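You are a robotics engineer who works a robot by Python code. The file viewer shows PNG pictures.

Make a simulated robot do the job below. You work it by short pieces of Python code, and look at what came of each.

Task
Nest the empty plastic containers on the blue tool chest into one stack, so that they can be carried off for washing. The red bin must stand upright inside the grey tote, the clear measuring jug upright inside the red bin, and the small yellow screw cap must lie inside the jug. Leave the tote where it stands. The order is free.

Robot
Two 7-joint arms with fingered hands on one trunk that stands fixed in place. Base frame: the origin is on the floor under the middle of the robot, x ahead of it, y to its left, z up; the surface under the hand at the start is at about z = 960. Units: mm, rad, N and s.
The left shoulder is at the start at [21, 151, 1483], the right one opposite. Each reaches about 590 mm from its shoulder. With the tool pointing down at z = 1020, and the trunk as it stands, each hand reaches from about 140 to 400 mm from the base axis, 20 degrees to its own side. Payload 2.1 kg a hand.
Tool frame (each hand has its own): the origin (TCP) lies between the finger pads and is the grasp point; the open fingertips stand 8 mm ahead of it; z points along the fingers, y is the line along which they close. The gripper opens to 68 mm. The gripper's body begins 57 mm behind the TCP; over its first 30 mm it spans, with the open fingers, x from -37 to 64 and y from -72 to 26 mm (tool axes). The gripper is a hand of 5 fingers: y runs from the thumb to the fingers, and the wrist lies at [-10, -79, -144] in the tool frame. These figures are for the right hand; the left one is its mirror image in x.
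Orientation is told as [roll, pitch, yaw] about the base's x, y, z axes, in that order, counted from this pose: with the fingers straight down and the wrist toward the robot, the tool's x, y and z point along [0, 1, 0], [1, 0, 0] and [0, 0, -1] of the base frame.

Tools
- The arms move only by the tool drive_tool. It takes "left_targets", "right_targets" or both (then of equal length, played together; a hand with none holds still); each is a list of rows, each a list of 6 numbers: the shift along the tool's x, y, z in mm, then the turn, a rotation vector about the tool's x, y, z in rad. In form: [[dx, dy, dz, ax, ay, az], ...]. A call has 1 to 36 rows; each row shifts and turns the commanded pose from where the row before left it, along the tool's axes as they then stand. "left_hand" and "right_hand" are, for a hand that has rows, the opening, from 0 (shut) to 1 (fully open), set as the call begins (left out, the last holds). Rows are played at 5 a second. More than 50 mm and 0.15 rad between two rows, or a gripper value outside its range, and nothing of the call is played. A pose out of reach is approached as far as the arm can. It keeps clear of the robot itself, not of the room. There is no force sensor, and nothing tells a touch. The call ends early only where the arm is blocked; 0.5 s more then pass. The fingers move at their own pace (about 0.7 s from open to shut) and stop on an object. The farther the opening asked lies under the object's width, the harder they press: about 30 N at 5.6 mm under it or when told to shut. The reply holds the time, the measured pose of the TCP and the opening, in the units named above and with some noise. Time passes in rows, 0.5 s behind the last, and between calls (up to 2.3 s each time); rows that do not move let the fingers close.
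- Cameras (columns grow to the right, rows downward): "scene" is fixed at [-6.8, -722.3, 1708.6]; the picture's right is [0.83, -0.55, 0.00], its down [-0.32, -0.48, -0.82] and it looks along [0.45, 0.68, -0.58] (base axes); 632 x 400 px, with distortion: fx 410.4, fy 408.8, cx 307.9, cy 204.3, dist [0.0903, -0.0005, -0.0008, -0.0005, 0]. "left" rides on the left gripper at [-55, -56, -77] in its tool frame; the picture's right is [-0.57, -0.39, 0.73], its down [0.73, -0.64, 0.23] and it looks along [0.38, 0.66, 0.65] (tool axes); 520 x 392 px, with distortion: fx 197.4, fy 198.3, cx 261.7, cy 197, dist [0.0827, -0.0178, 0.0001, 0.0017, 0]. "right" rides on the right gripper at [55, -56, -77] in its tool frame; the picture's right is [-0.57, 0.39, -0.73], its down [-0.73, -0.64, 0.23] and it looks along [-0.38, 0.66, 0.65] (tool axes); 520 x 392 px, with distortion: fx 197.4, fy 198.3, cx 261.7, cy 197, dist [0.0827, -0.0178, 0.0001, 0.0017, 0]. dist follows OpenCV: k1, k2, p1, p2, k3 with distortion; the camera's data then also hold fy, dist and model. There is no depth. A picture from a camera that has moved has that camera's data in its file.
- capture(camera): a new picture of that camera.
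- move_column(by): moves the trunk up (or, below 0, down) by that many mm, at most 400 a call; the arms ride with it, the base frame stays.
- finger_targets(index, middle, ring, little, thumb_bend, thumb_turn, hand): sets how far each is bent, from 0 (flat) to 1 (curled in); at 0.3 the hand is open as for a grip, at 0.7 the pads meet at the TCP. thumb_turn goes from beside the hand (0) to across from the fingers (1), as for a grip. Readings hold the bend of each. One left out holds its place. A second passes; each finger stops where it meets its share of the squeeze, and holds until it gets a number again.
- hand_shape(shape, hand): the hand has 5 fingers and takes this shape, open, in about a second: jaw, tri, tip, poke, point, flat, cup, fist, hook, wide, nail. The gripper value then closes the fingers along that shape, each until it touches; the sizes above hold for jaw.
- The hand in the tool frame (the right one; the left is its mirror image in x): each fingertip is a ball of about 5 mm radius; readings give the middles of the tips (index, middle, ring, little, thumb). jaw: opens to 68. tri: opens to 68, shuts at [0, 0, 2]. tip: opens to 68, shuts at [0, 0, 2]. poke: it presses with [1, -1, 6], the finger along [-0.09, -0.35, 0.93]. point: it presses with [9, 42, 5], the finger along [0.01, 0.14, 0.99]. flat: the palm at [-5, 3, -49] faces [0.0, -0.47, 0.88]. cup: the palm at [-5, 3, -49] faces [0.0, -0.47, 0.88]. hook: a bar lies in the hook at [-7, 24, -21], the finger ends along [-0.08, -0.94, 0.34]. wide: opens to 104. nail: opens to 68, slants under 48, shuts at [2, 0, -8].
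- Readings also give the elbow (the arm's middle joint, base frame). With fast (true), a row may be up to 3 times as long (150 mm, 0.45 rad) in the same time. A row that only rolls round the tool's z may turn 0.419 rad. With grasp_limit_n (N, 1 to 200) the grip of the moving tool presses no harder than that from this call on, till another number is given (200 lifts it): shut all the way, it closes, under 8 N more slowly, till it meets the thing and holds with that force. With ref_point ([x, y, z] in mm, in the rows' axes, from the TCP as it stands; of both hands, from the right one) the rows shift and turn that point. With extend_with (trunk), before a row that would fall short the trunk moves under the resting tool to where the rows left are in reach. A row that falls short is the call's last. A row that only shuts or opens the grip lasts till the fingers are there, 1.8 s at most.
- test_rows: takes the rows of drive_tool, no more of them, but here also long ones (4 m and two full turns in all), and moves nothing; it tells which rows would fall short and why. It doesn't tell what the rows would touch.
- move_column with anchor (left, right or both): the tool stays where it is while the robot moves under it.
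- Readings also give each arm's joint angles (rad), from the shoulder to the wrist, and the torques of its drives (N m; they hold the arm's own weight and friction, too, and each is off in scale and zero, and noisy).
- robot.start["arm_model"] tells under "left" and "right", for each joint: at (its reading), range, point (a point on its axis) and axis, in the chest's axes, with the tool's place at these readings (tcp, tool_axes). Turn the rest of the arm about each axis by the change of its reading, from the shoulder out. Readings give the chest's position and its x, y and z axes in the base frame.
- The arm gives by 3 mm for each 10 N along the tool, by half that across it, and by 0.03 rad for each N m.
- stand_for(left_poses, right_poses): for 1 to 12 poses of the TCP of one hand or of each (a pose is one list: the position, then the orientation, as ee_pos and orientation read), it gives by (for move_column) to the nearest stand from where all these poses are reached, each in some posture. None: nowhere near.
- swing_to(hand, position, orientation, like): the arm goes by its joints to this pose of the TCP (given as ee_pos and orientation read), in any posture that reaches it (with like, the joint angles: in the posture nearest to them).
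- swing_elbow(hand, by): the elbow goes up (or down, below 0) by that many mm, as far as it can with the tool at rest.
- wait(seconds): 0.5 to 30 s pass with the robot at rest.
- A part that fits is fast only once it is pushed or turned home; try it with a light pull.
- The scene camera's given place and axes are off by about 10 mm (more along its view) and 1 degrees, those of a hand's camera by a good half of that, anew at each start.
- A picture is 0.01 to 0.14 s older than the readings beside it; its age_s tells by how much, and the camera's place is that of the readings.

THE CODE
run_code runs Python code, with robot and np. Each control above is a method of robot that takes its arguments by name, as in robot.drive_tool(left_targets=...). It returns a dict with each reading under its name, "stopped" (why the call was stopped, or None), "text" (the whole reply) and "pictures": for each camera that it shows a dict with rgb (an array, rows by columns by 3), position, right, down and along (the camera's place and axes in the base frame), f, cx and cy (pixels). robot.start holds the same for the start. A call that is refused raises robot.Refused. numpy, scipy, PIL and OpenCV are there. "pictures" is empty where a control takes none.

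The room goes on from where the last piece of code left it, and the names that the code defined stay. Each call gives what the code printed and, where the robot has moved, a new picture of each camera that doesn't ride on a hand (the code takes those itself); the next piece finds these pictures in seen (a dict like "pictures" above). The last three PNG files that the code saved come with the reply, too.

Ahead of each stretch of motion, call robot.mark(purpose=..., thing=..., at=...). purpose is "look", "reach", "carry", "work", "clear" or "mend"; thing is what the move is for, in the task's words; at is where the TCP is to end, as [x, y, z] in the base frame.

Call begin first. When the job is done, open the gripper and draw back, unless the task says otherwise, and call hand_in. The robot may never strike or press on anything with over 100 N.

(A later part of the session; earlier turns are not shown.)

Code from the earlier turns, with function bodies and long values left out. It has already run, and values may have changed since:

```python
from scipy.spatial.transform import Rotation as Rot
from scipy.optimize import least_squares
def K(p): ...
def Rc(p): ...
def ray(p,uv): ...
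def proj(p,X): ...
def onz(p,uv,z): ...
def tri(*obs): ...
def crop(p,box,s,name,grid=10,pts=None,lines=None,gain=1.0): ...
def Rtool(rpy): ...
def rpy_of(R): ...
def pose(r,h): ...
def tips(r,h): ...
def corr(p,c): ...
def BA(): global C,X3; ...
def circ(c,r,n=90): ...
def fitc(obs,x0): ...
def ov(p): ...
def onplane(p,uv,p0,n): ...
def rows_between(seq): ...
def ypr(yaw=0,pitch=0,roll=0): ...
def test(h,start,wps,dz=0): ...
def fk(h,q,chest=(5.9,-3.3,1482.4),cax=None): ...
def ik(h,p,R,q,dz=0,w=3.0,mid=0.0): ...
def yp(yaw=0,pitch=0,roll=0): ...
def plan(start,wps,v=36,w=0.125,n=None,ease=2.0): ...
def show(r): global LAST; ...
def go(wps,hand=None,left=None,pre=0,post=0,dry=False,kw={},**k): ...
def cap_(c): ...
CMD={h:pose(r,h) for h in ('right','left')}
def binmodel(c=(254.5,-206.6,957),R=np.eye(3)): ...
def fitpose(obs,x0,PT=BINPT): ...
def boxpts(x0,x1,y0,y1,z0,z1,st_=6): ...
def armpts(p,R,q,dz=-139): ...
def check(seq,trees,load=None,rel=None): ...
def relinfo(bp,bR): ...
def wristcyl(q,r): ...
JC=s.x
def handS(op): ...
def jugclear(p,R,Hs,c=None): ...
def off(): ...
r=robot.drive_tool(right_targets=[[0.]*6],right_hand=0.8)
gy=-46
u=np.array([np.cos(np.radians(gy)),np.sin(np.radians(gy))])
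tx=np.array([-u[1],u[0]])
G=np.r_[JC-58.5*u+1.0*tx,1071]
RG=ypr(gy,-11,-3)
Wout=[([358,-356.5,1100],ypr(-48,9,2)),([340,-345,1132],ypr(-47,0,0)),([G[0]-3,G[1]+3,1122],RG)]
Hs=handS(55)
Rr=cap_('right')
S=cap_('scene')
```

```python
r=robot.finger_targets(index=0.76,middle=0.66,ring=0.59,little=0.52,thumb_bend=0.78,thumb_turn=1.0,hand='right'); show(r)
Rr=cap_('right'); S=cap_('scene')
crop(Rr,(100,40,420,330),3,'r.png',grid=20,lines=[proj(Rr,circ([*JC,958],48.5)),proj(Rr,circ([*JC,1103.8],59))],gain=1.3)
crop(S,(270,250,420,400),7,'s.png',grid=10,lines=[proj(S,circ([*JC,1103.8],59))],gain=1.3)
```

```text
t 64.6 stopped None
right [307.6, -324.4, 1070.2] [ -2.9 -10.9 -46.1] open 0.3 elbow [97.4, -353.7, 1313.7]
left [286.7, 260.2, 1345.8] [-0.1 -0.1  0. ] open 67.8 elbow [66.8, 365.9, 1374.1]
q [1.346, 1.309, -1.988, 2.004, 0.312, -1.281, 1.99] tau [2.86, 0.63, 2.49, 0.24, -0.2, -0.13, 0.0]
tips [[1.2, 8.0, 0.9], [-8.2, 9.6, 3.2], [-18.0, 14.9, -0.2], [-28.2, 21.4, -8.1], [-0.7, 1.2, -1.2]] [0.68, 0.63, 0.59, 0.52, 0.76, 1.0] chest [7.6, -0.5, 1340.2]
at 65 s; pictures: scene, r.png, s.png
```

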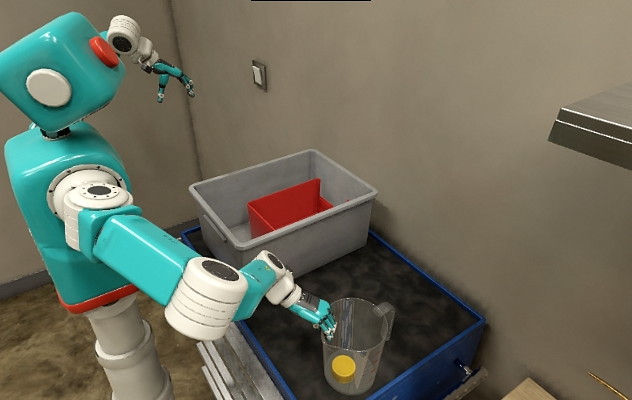

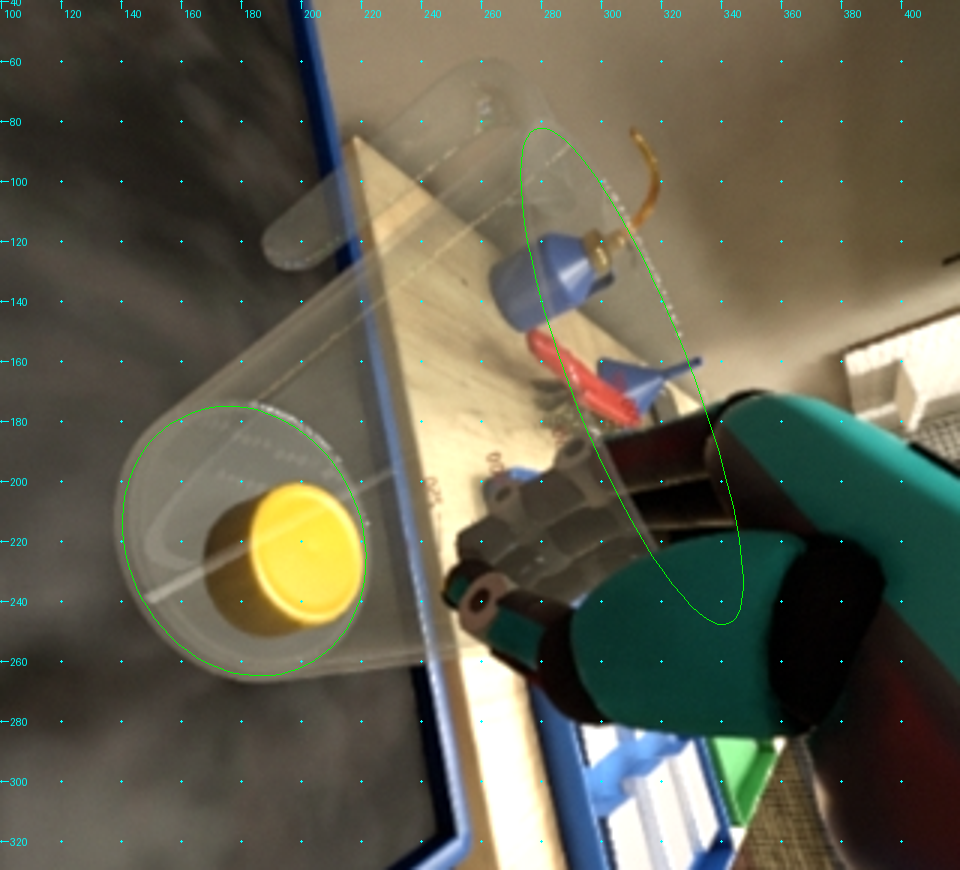

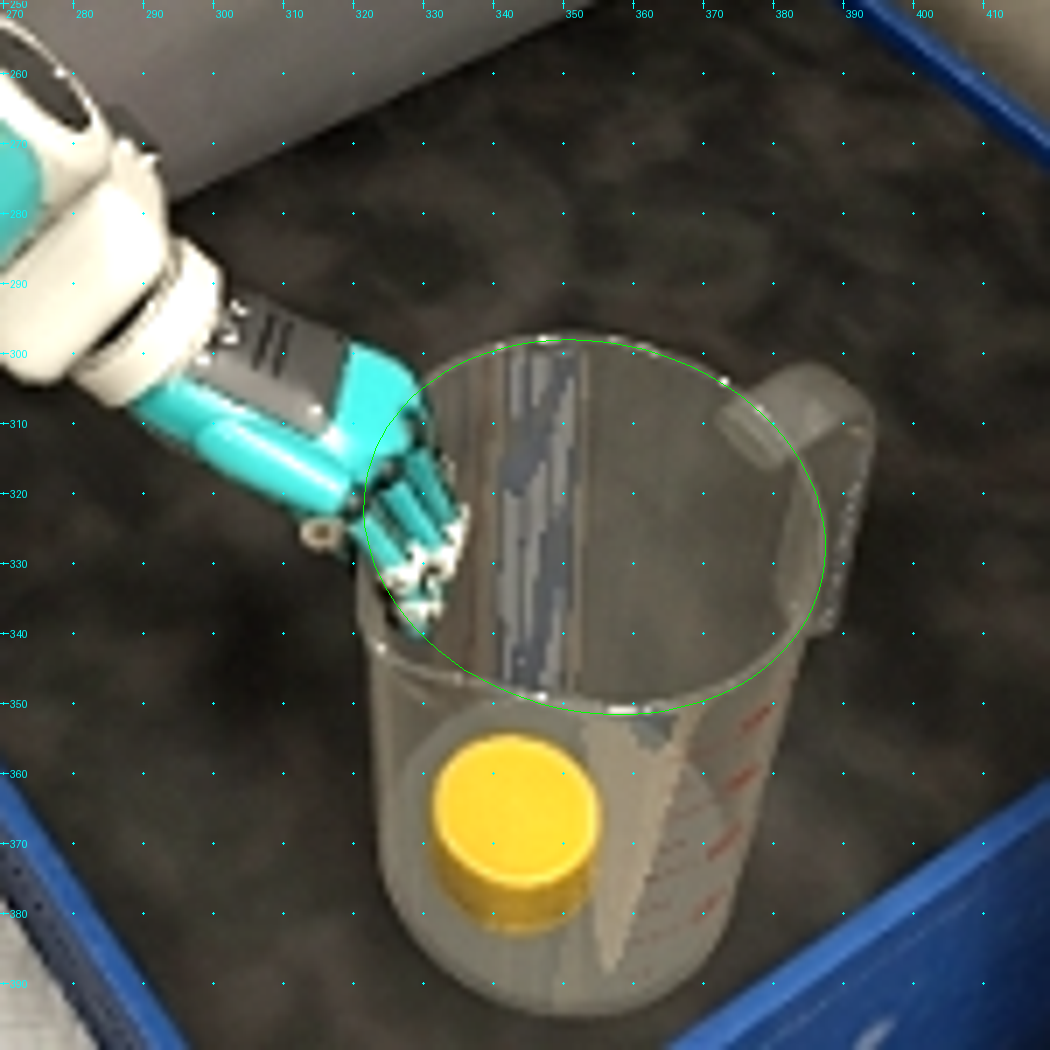

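```python
robot.mark(purpose='carry',thing='clear measuring jug',at=[411,53,1077])
go([([G[0],G[1],1102],ypr(gy,-13,-5))],v=14)
Ra=cap_('right'); Sa=cap_('scene')
r=robot.wait(seconds=1.5); show(r)
Rr=cap_('right'); S=cap_('scene')
crop(Ra,(100,40,420,330),3,'l.png',grid=20,gain=1.3)
crop(Rr,(100,40,420,330),3,'r.png',grid=20,gain=1.3)
crop(S,(270,240,420,400),7,'s.png',grid=10,gain=1.3)
```

```text
t 66.0 stopped None
right [307.5, -326.4, 1100.5] [ -4.9 -13.  -46. ] open 0.3 elbow [90.7, -359.3, 1317.5]
left [286.8, 260.0, 1345.9] [-0.1 -0.1  0. ] open 67.8 elbow [66.8, 365.9, 1374.1]
q [1.408, 1.354, -1.941, 2.093, 0.356, -1.395, 1.897] tau [3.36, 0.98, 3.1, 0.23, -0.38, -0.17, -0.06]
tips [[1.2, 8.0, 0.9], [-8.3, 4.8, 1.8], [-18.0, 14.9, -0.2], [-28.2, 21.4, -8.1], [6.8, 2.8, 0.2]] [0.69, 0.7, 0.58, 0.52, 0.76, 0.98] chest [7.7, -0.7, 1340.2]
t 67.5 stopped None
right [307.6, -326.4, 1100.4] [ -4.9 -13.  -46. ] open 0.3 elbow [90.7, -359.3, 1317.5]
left [286.8, 260.0, 1345.9] [-0.1 -0.1  0. ] open 67.8 elbow [66.8, 364.4, 1372.7]
q [1.408, 1.354, -1.941, 2.093, 0.356, -1.393, 1.897] tau [3.07, 0.54, 3.05, 0.3, -0.39, -0.2, 0.0]
tips [[1.2, 8.0, 0.9], [-8.3, 4.8, 1.8], [-18.0, 14.9, -0.2], [-28.2, 21.4, -8.1], [8.8, 2.0, -0.6]] [0.69, 0.7, 0.58, 0.52, 0.77, 0.97] chest [7.7, -0.7, 1340.2]
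at 68 s; pictures: scene, l.png, r.png, s.png
```

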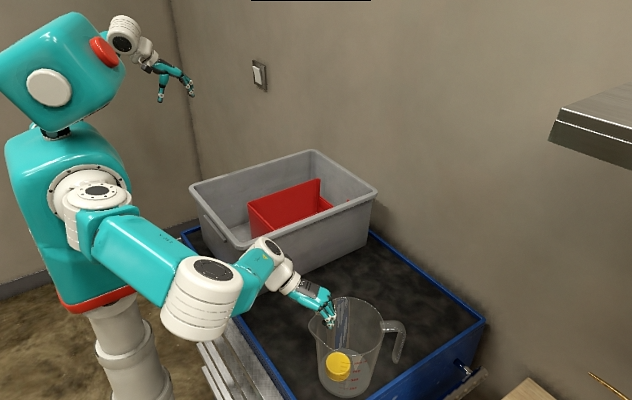

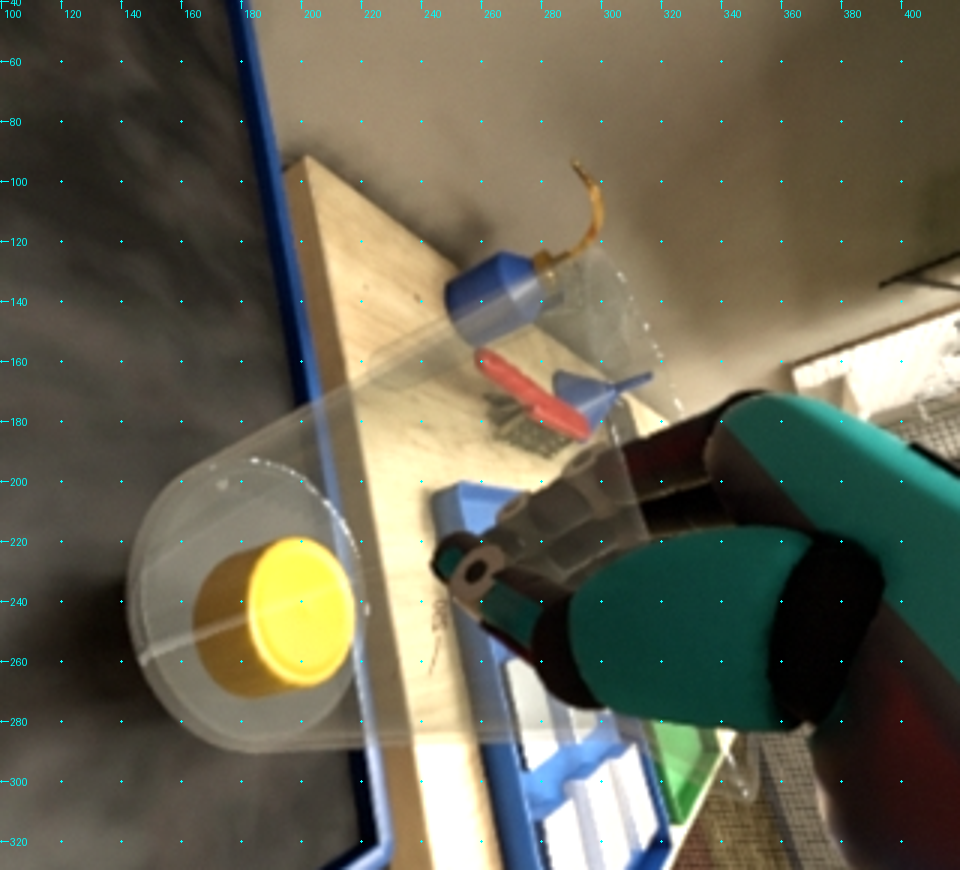

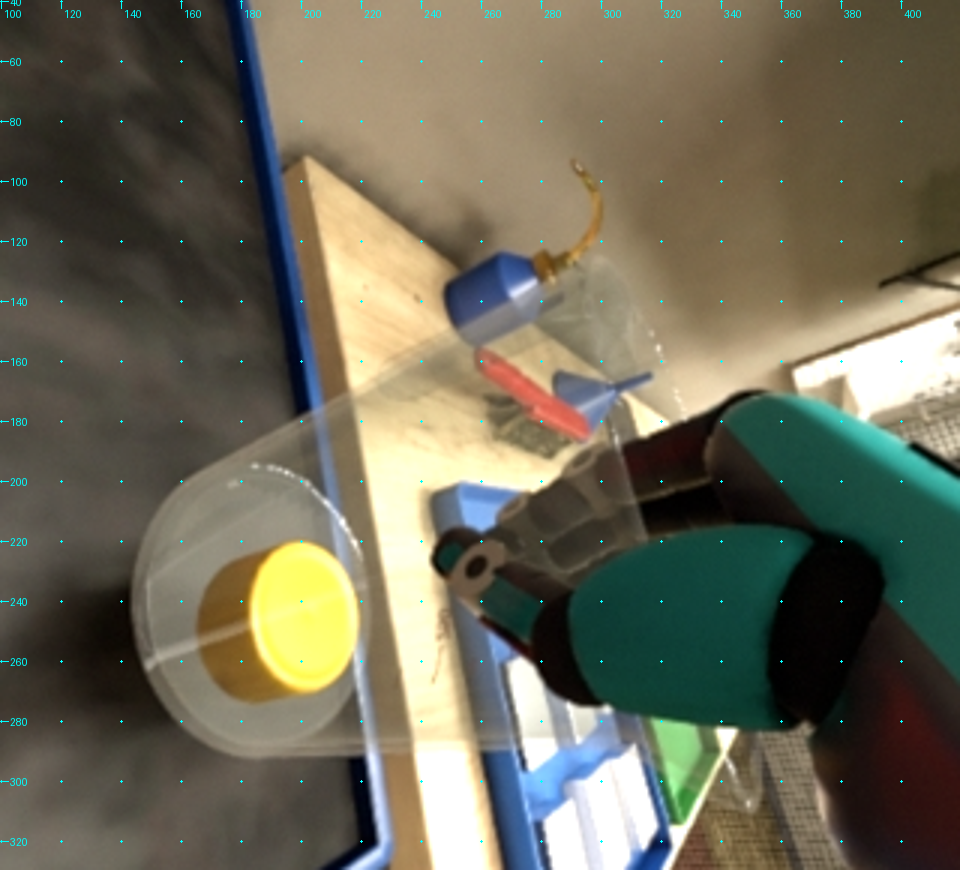

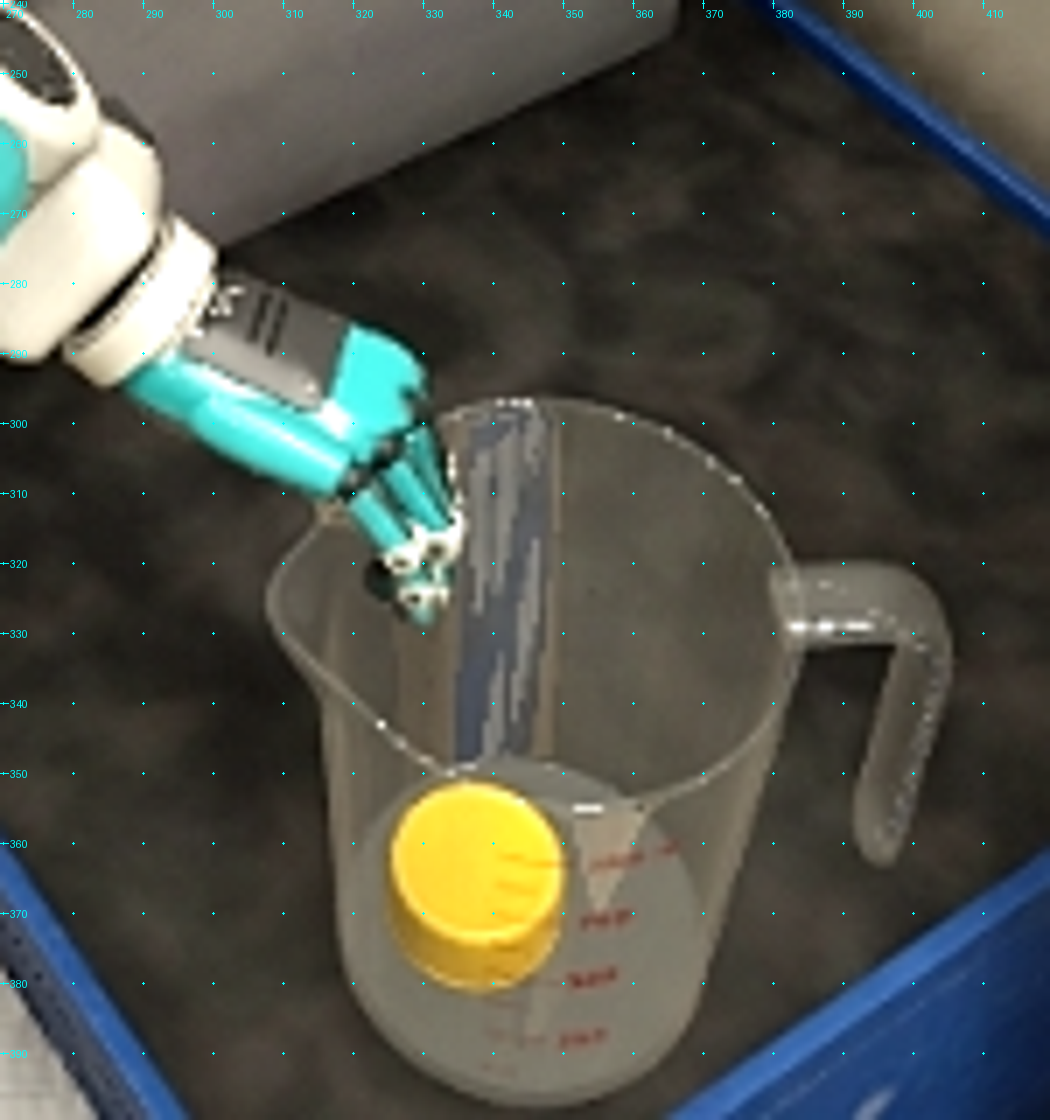

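```python
def fitjug(obs,x0):
    def f(x):
        R=Rot.from_euler('xy',x[3:]).as_matrix(); n=R[:,2]; r=[]
        for p,k,uv in obs:
            h,rad=(146,58.8) if k=='t' else (1,49.0); c=x[:3]+n*h
            Q=proj(p,circ([0,0,h],rad,721)@R.T+x[:3]); r.append(np.linalg.norm(Q-uv,axis=1).min())
        return np.array(r)
    s=least_squares(f,np.array(x0,float),x_scale=[1,1,1,.007,.007],diff_step=None,loss='soft_l1'); print('jug',s.x[:3],np.degrees(s.x[3:]),s.fun)
    return s.x[:3],Rot.from_euler('xy',s.x[3:]).as_matrix()
ob=[(S,'t',u) for u in [(345,297),(360,299.5),(371,305.5),(380,316),(384,330),(379,344),(370,351),(353,355)]]+[(S,'b',u) for u in [(345,397.5),(325,389),(318.5,378),(362,392),(369,381)]]+[(Rr,'b',u) for u in [(144,243),(160,203),(185,194),(210,208),(222,243),(205,283),(180,291),(155,279)]]+[(Rr,'t',u) for u in [(320,160),(327,178)]]
jp,jR=fitjug(ob,[320,-380,985,0.001,0.001])
p,R=pose(LAST,'right'); print('TCP in jug',jR.T@(p-jp))
sh=np.array([328,-350])-jp[:2]; print('shift',sh)
assert np.linalg.norm(sh)<60 and 965<jp[2]<1005
zt=958.5+(jR.T@(p-jp))[2]; print(zt)
robot.mark(purpose='mend',thing='clear measuring jug',at=[float(p[0]+sh[0]),float(p[1]+sh[1]),float(zt)])
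c=CMD['right'][0]
go([([c[0]+sh[0]*.8,c[1]+sh[1]*.8,1088],ypr(gy,-13,-5)),([c[0]+sh[0],c[1]+sh[1],zt],ypr(gy,-13,-5))],v=14)
Rr=cap_('right'); S=cap_('scene')
crop(Rr,(100,40,420,330),3,'r.png',grid=20,gain=1.3)
crop(S,(270,240,420,400),7,'s.png',grid=10,gain=1.3)
```

```text
jug [ 325.6 -377.9  986.6] [ 2.1 -1.1] [0.1 0.1 0.1 0.1 0.4 0.5 0.1 0.3 0.1 0.6 0.6 0.2 0.2 0.2 0.2 1.1 1.6 0.9
 0.2 0.3 2.6 0.2 0.2]
TCP in jug [-15.7  55.7 112.1]
shift [ 2.4 27.9]
1070.6370210961877
t 69.0 stopped None
right [308.8, -298.0, 1071.4] [ -4.9 -13.2 -46.2] open 0.4 elbow [116.5, -343.1, 1303.3]
left [286.3, 260.4, 1345.9] [-0.1 -0.1  0. ] open 67.8 elbow [66.8, 364.4, 1372.7]
q [1.302, 1.201, -1.955, 2.044, 0.302, -1.457, 2.042] tau [2.61, 0.19, 2.2, 0.03, -0.21, 0.04, 0.06]
tips [[3.0, 4.8, 0.5], [-6.7, 6.7, 2.9], [-18.0, 14.9, -0.2], [-28.0, 22.7, -7.9], [-10.8, -0.3, -2.8]] [0.72, 0.67, 0.58, 0.5, 0.73, 1.0] chest [7.2, -0.3, 1340.3]
at 69 s; pictures: scene, r.png, s.png
```

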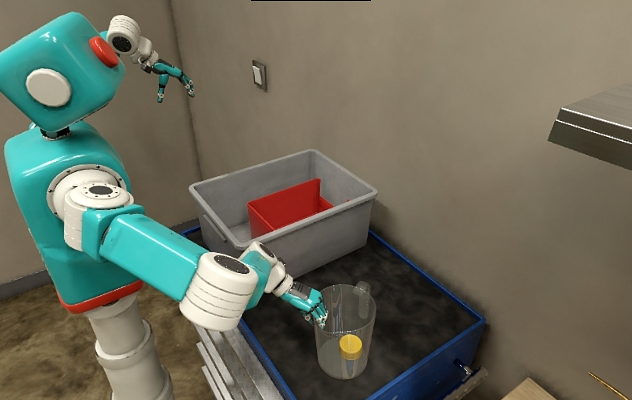

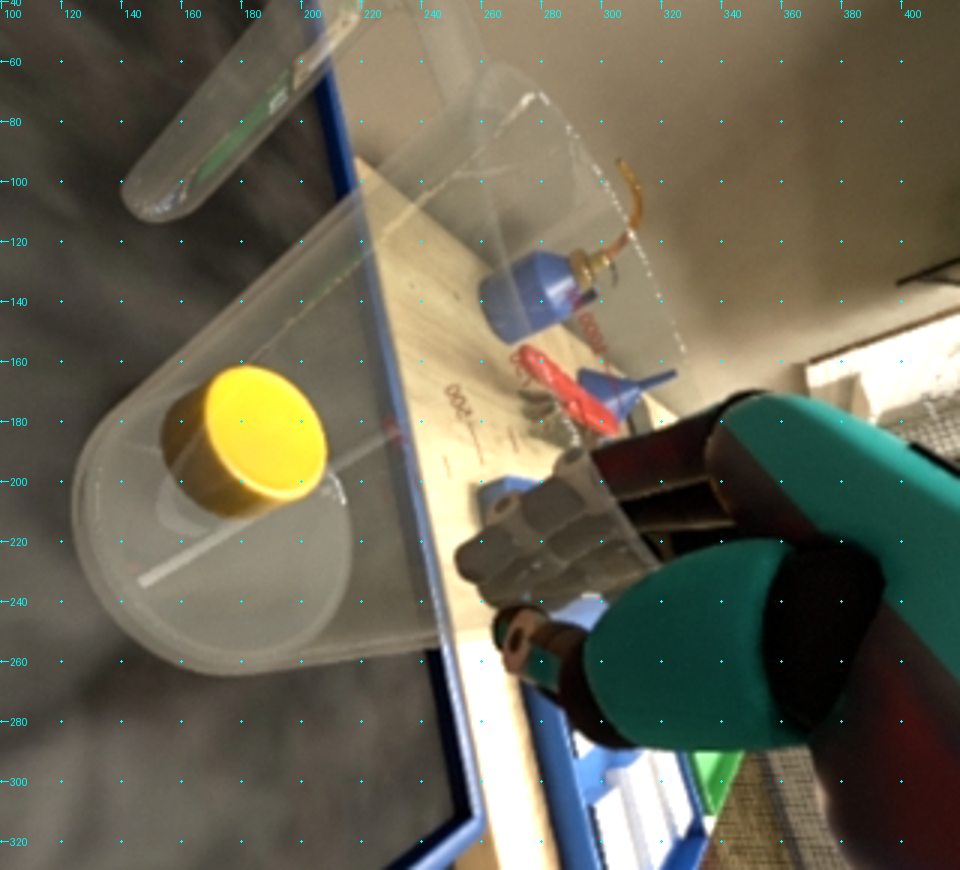

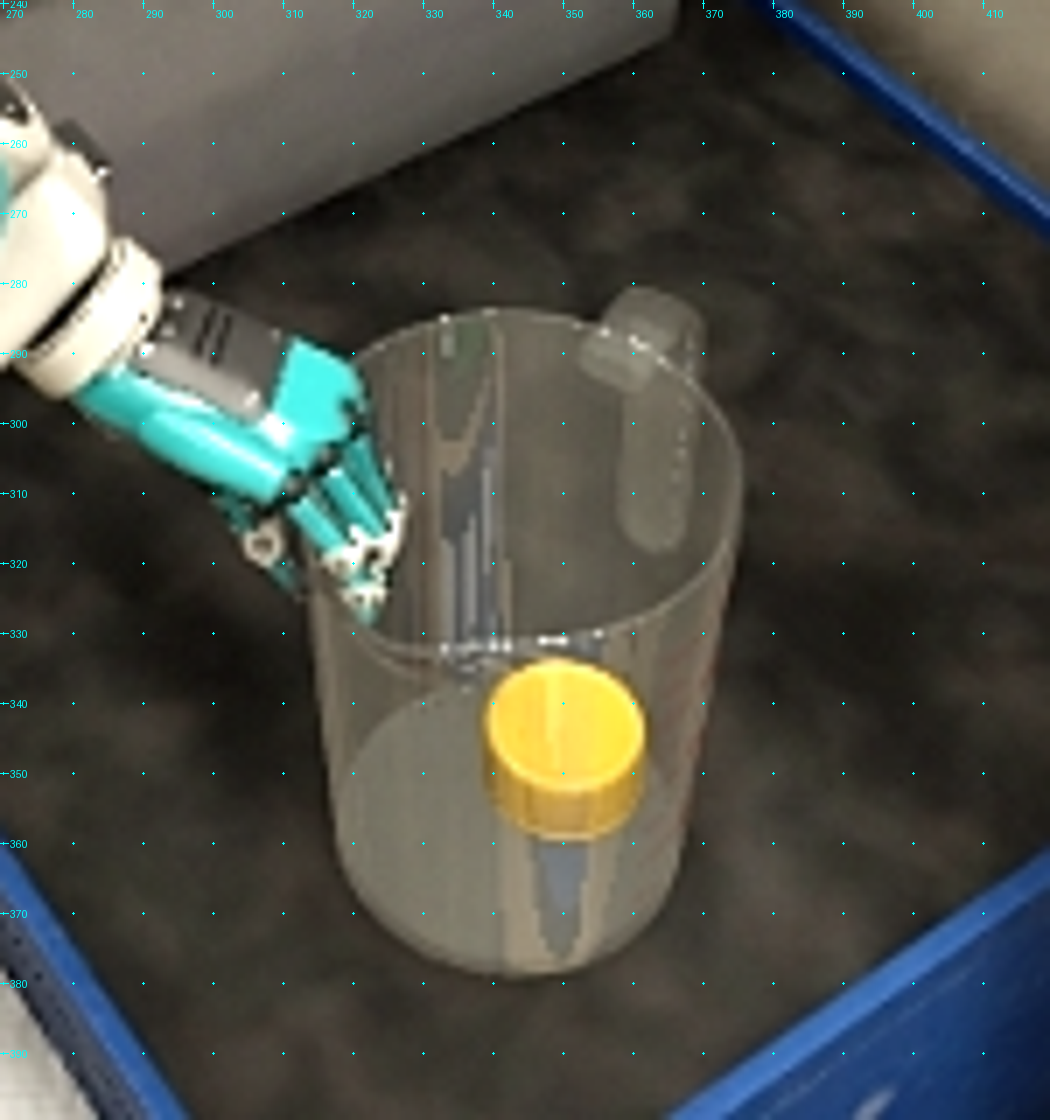

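```python
Rr=cap_('right'); S=cap_('scene'); r=robot.capture(camera='left'); show(r)
crop(Rr,(100,0,420,300),4,'r.png',grid=20,gain=1.4)
crop(S,(290,265,390,390),9,'s.png',grid=10,gain=1.6)
```

```text
Traceback (most recent call last):
  File "code47", line 2, in <module>
    Rr=cap_('right'); S=cap_('scene'); r=robot.capture(camera='left'); show(r)
                                                                       ~~~~^^^
  File "code12", line 18, in show
    print('t',r['time'],'stopped',r['stopped'])
              ~^^^^^^^^
KeyError: 'time'
at 69 s; pictures: none, as the robot has not moved
```

```python
LAST={'right_ee_pos':[308.8,-298.0,1071.4],'right_orientation':np.radians([-4.9,-13.2,-46.2]),'right_joint angles':[1.302,1.201,-1.955,2.044,0.302,-1.457,2.042]}
crop(Rr,(100,0,420,300),4,'r.png',grid=20,gain=1.4)
crop(S,(290,265,390,390),9,'s.png',grid=10,gain=1.6)
```

```text
at 69 s; pictures: r.png, s.png
```

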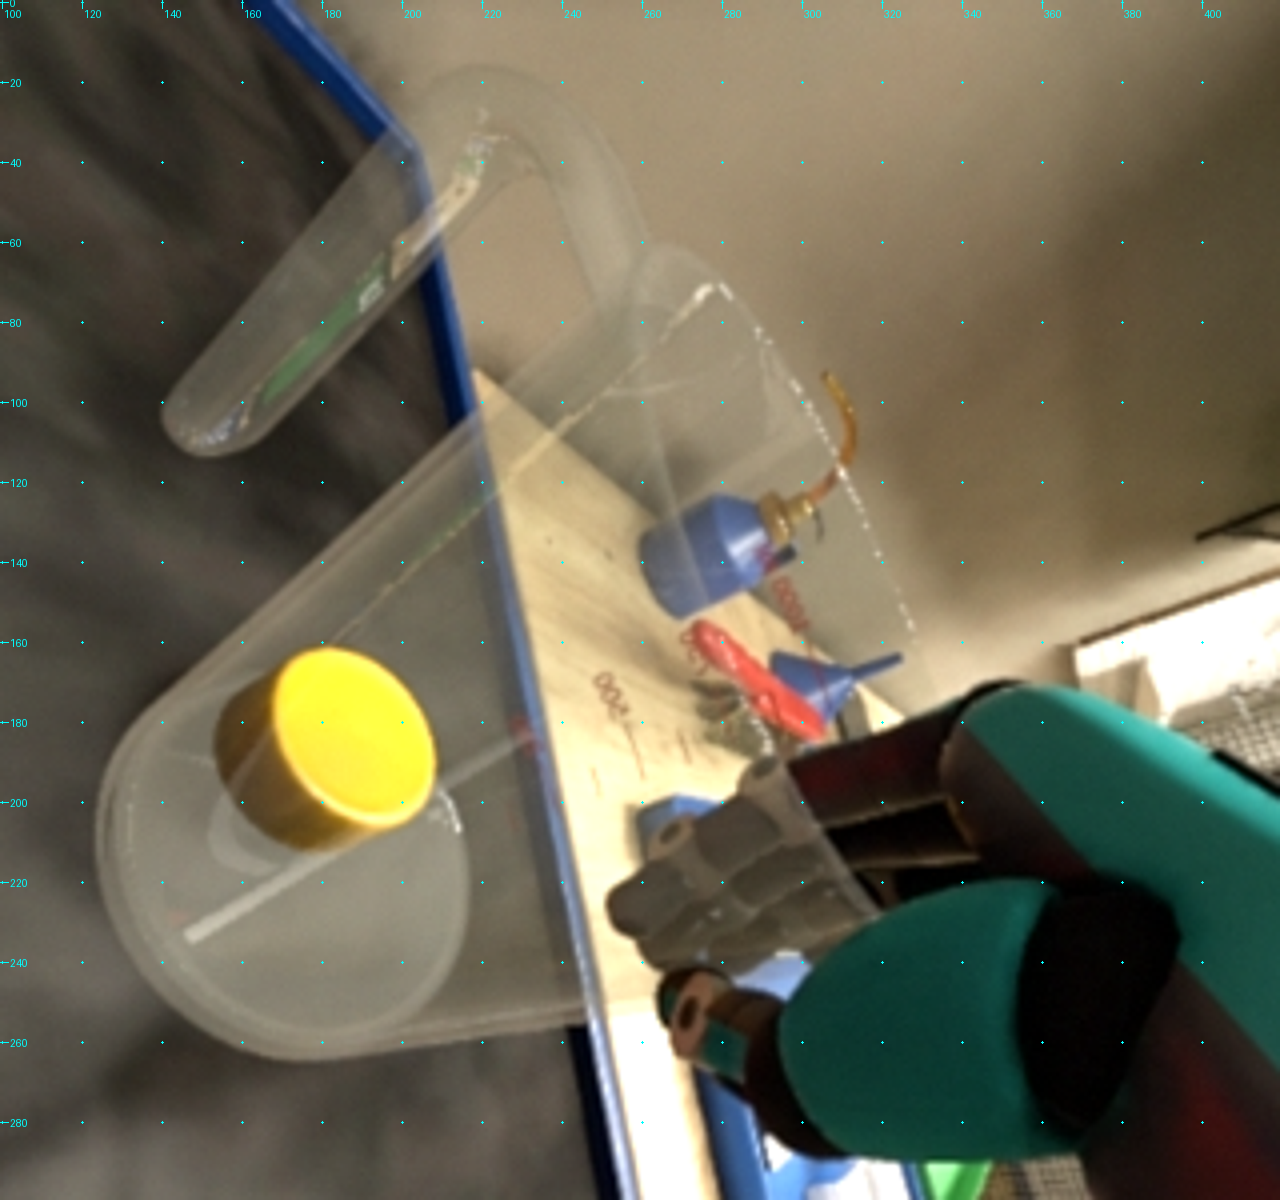

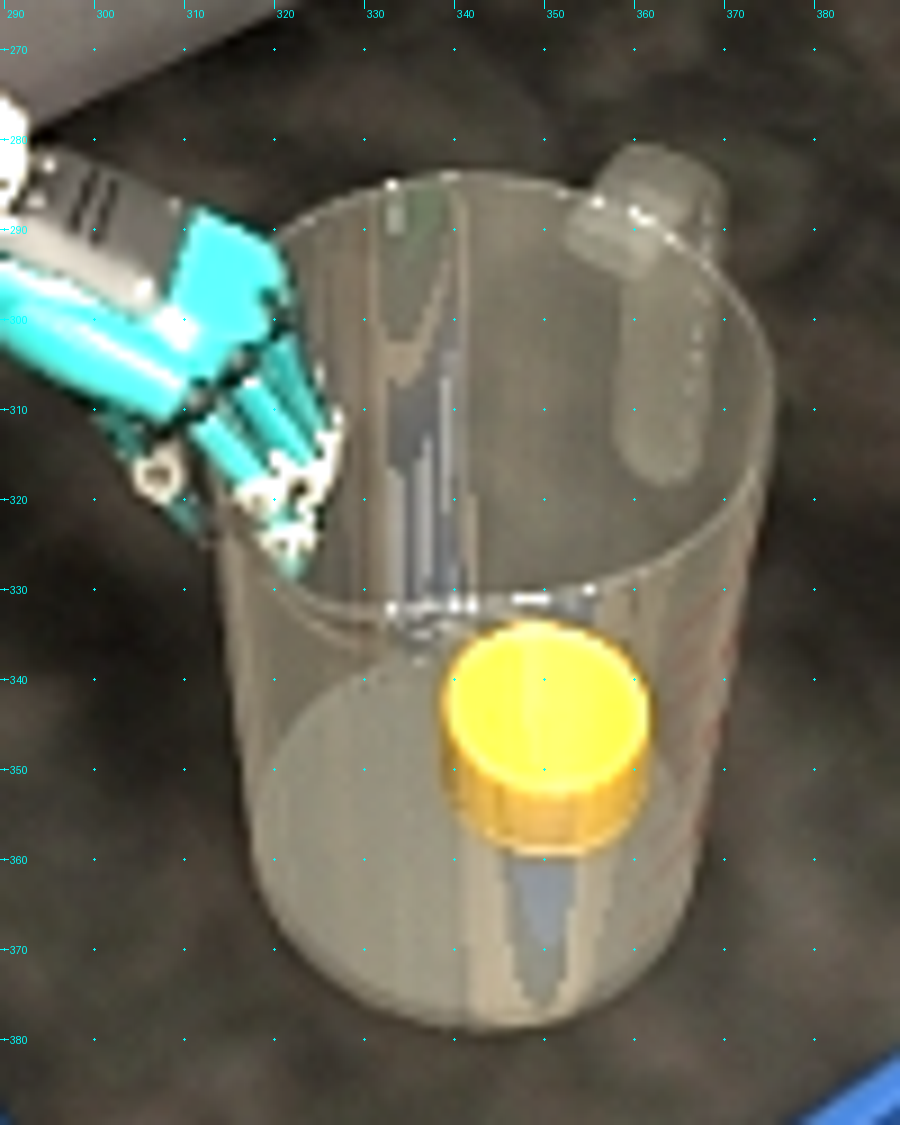

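```python
ob=[(S,'t',u) for u in [(341,283.7),(330,286),(322,290),(356,287),(364,291),(372,298),(375.6,308),(372,318),(364,326),(355,330)]]+[(S,'b',u) for u in [(344,379),(330,376),(320,368),(357,376),(365,367)]]+[(Rr,'b',u) for u in [(123,210),(130,185),(132,240),(150,258),(175,265),(216,220),(210,243)]]+[(Rr,'t',u) for u in [(280,72),(290,83),(300,97),(310,117),(320,140),(327,157),(291,186),(265,108)]]
jp,jR=fitjug(ob,[350,-330,960,0.001,0.001])
p,R=pose(LAST,'right'); print('TCP in jug',jR.T@(p-jp),'lowest',(circ([0,0,0],49)@jR.T+jp)[:,2].min())
h,e=tri((S,(363,314)),(Rr,(152,103))); hj=jR.T@(h-jp); print('handle end',hj,e,np.degrees(np.arctan2(hj[1],hj[0])))
c,e=tri((S,(350.2,343)),(Rr,(188,184))); print('cap top',c,e,jR.T@(c-jp))
print('jug axis in tool',R.T@(jp+jR[:,2]*112-p))
print([np.linalg.norm((jR.T@(p+R@np.array(t)-jp))[:2]).round(1) for t in [[3.0,4.8,0.5],[-6.7,6.7,2.9],[-18.0,14.9,-0.2],[-28.0,22.7,-7.9],[-10.8,-0.3,-2.8]]])
crop(S,(290,265,390,390),9,'s.png',grid=10,gain=1.6,lines=[proj(S,circ([0,0,h_],r_)@jR.T+jp) for h_,r_ in [(146,58.8),(1,49)]])
```

```text
jug [ 352.  -336.4  961.5] [-2.7  0.1] [0.6 0.3 0.8 0.3 0.6 1.6 1.7 0.2 0.2 0.3 0.2 0.2 0.2 1.5 1.9 0.4 0.9 0.4
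 0.6 0.4 1.2 0.3 1.  0.2 0.9 0.4 0.2 0.3 0.6 0.6]
TCP in jug [-43.4  33.3 111.5] lowest 959.1910706470535
handle end [89.9 36.7 36.4] [0.5, 0.5] 22.217846725172116
cap top [ 377.3 -333.7  984.7] [0.9, 0.9] [25.3  1.7 23.3]
jug axis in tool [ 9.2 53.   9.7]
[np.float64(49.4), np.float64(49.4), np.float64(47.7), np.float64(49.4), np.float64(58.2)]
at 69 s; pictures: s.png
```

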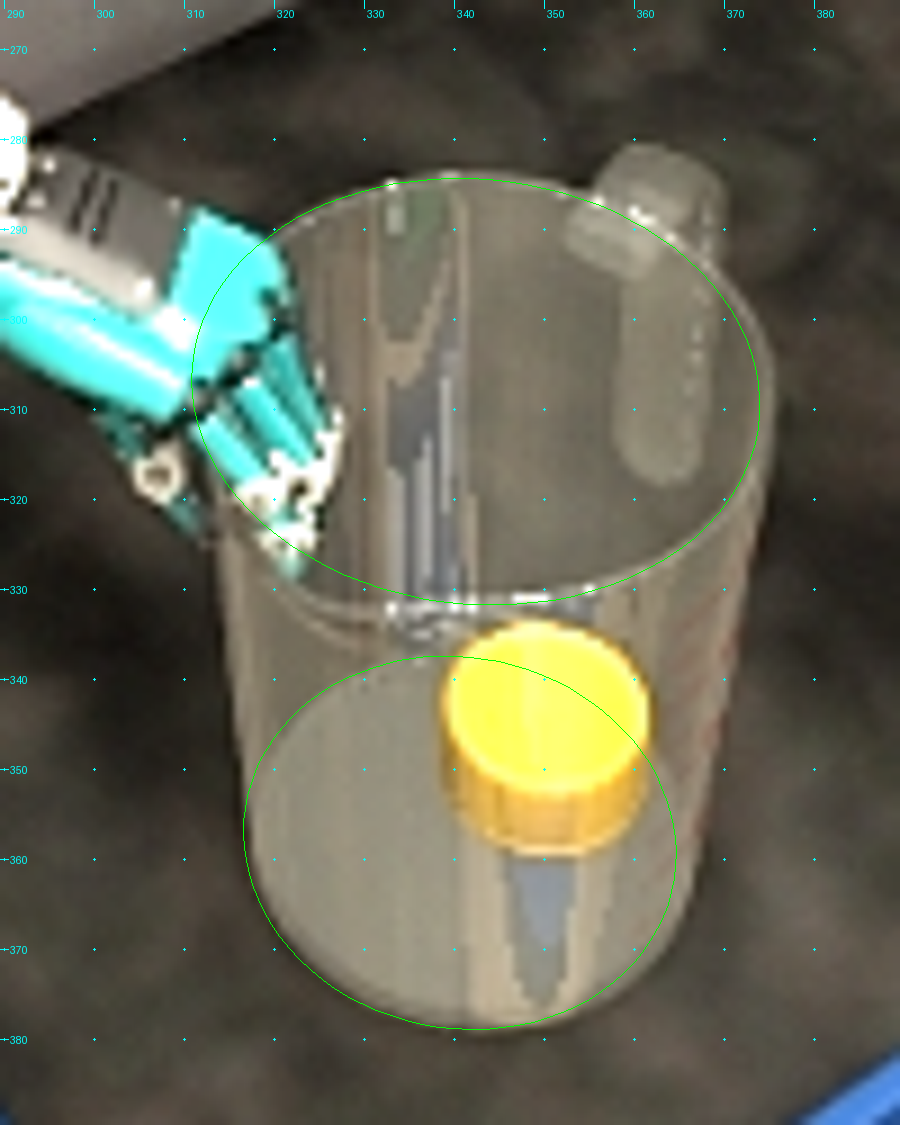

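```python
JC=np.array([352.5,-336.0])
ph=35; RG=ypr(ph,-8,5)
txp=np.array([-np.sin(np.radians(ph)),np.cos(np.radians(ph))])
G=np.r_[JC+11*txp,1061]; print(G)
W=[([311,-299,1112],ypr(-46,-11,-4)),([326,-310,1136],ypr(-12,-9,0)),([G[0],G[1],1128],RG)]
Hs=handS(55)
for p,R in plan(CMD['right'],W+[(G,RG)],v=28,w=.14): print(p.round(),jugclear(p,R,Hs).min().round(1),end='; ')
print(test('right',CMD['right'],W+[(G,RG),([G[0],G[1],1180],RG),([370,-230,1290],ypr(28,-8,5)),([430,-40,1295],ypr(20,-8,5)),([453,43,1270],ypr(18,-8,5)),([453,43,1170],ypr(18,-8,5)),([453,43,1068],ypr(18,-8,5))]))
robot.mark(purpose='mend',thing='clear measuring jug',at=[float(v) for v in G])
go(W,hand=0.8,pre=3,v=28,w=.14)
Rr=cap_('right'); S=cap_('scene')
crop(Rr,(60,60,380,380),3,'r.png',grid=20,gain=1.4,lines=[proj(Rr,circ([*JC,959],49)),proj(Rr,circ([*JC,1104],58.8))])
crop(S,(280,230,400,390),7,'s.png',grid=10,gain=1.5,lines=[proj(S,circ([*JC,959],49)),proj(S,circ([*JC,1104],58.8))])
```

```text
[ 346.2 -327.  1061. ]
[ 311. -299. 1071.] 3.4; [ 311. -299. 1077.] 5.9; [ 311. -299. 1097.] 13.7; [ 312. -300. 1121.] 21.9; [ 315. -302. 1128.] 21.9; [ 319. -305. 1132.] 21.5; [ 322. -307. 1135.] 20.9; [ 325. -310. 1136.] 19.9; [ 329. -312. 1136.] 18.7; [ 332. -315. 1136.] 18.3; [ 335. -317. 1135.] 18.9; [ 338. -320. 1134.] 20.3; [ 341. -323. 1133.] 22.1; [ 345. -326. 1131.] 23.7; [ 346. -327. 1114.] 17.2; [ 346. -327. 1088.] 14.2; [ 346. -327. 1068.] 12.8; [ 346. -327. 1061.] 11.0; every row is in reach
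right fingertips at the last pose, as now bent (base frame): [[457.0, 48.0, 1069.0], [462.0, 40.0, 1065.0], [473.0, 32.0, 1068.0], [483.0, 24.0, 1076.0], [456.0, 33.0, 1070.0]]
t 72.7 stopped None
right [346.7, -325.5, 1127.9] [ 5.  -8.2 35. ] open 55.4 elbow [87.8, -360.6, 1330.8]
left [287.0, 259.3, 1345.0] [-0.1 -0.1  0. ] open 67.8 elbow [67.9, 365.2, 1373.8]
q [1.382, 1.375, -1.726, 1.302, 2.438, -0.773, -1.14] tau [2.87, 0.61, 2.93, -0.33, 0.11, -0.03, -0.03]
tips [[4.0, 31.2, 2.7], [-6.8, 32.5, 3.3], [-18.1, 31.9, 0.3], [-27.8, 33.0, -9.9], [-1.3, -32.0, 1.8]] [0.38, 0.38, 0.38, 0.37, 0.37, 0.99] chest [7.5, -0.1, 1345.0]
at 73 s; pictures: scene, r.png, s.png
```

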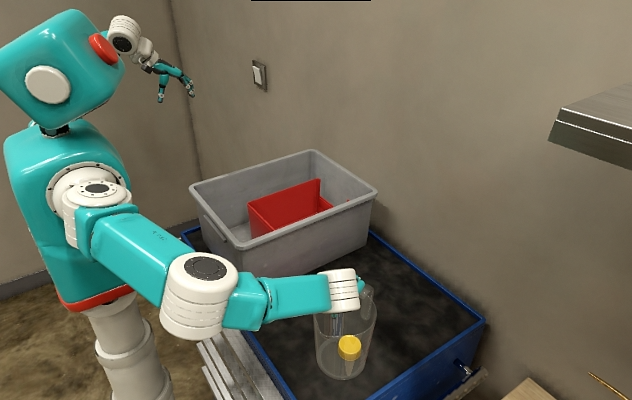

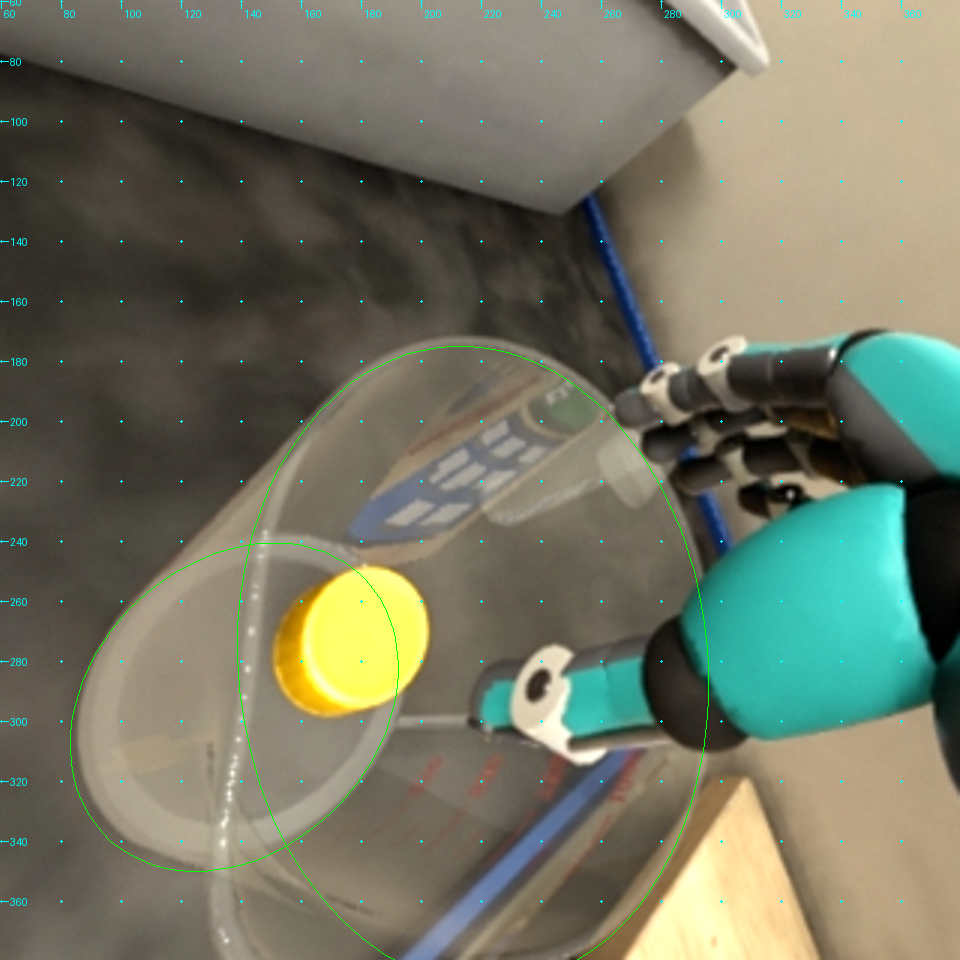

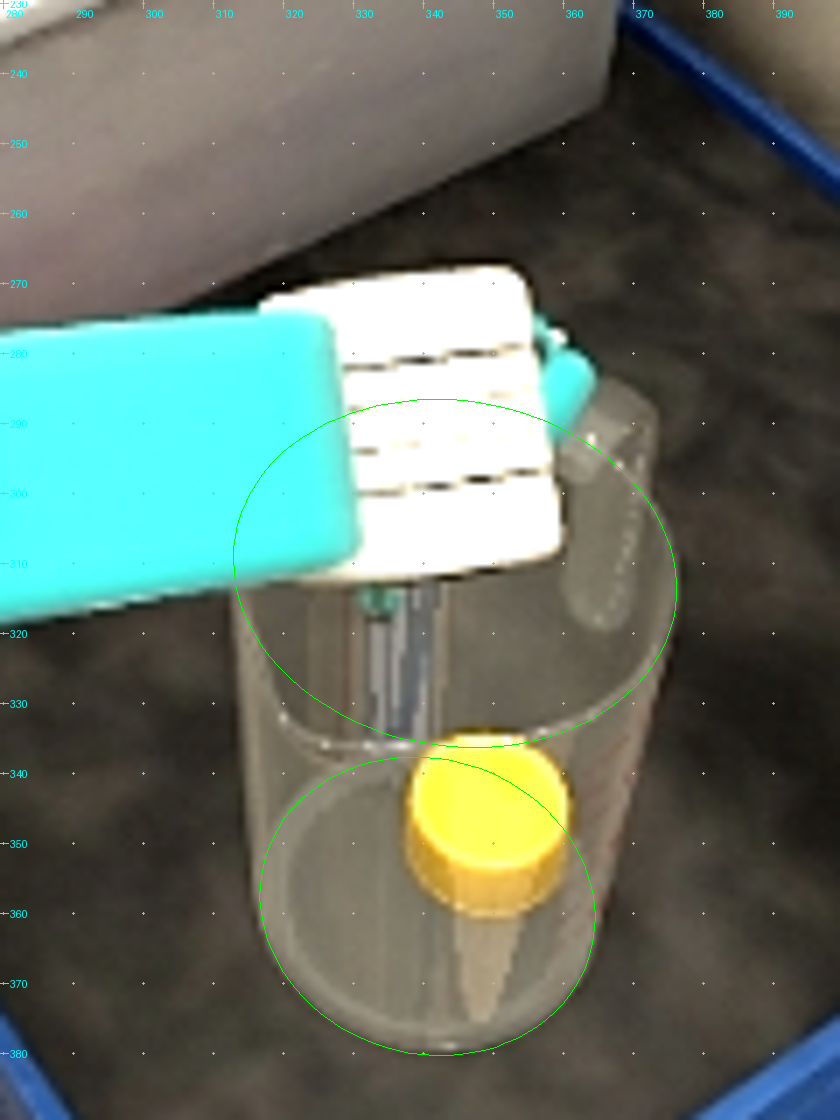

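```python
robot.mark(purpose='reach',thing='clear measuring jug',at=[float(v) for v in G])
go([(G+[0.5,0,0],RG)],v=26)
r=robot.hand_shape(shape='wide',hand='right'); show(r)
Rr=cap_('right'); S=cap_('scene')
crop(Rr,(60,60,380,380),3,'r.png',grid=20,gain=1.4,lines=[proj(Rr,circ([*JC,959],49)),proj(Rr,circ([*JC,1104],58.8))])
crop(S,(280,230,400,390),7,'s.png',grid=10,gain=1.3,lines=[proj(S,circ([*JC,959],49)),proj(S,circ([*JC,1104],58.8))])
print([np.linalg.norm(t[:2]-JC).round(1) for t in tips(r,'right')],tips(r,'right')[:,2])
```

```text
t 74.1 stopped None
right [346.1, -326.1, 1061.1] [ 5.  -8.2 35. ] open 55.4 elbow [109.1, -348.7, 1297.4]
left [287.1, 259.3, 1345.1] [-0.1 -0.1  0. ] open 67.8 elbow [67.9, 365.2, 1373.8]
q [1.096, 1.227, -1.656, 1.091, 2.69, -0.702, -1.447] tau [2.98, 2.11, 2.43, -0.13, 0.13, 0.03, -0.04]
tips [[4.0, 31.2, 2.7], [-6.8, 32.5, 3.3], [-18.1, 31.9, 0.3], [-27.8, 33.0, -9.9], [-1.3, -32.0, 1.8]] [0.38, 0.38, 0.38, 0.37, 0.37, 0.99] chest [7.6, -0.0, 1345.0]
t 75.0 stopped None
right [346.3, -326.0, 1061.2] [ 5.  -8.2 35. ] open 100.0 elbow [109.1, -348.7, 1297.4]
left [287.2, 259.3, 1345.1] [-0.1 -0.1  0. ] open 67.8 elbow [67.9, 365.2, 1373.8]
q [1.096, 1.227, -1.655, 1.091, 2.69, -0.702, -1.447] tau [3.33, 2.68, 2.39, -0.3, 0.16, -0.05, 0.03]
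tips [[4.3, 51.0, -6.0], [-6.8, 54.0, -8.2], [-17.7, 54.2, -9.3], [-30.7, 47.6, -22.2], [-0.4, -47.4, -3.4]] [0.19, 0.17, 0.15, 0.05, 0.07, 1.0] chest [7.6, -0.1, 1345.0]
[np.float64(52.6), np.float64(53.2), np.float64(53.6), np.float64(49.6), np.float64(48.0)] [1074.8 1076.4 1076.6 1087.2 1057.8]
at 75 s; pictures: scene, r.png, s.png
```

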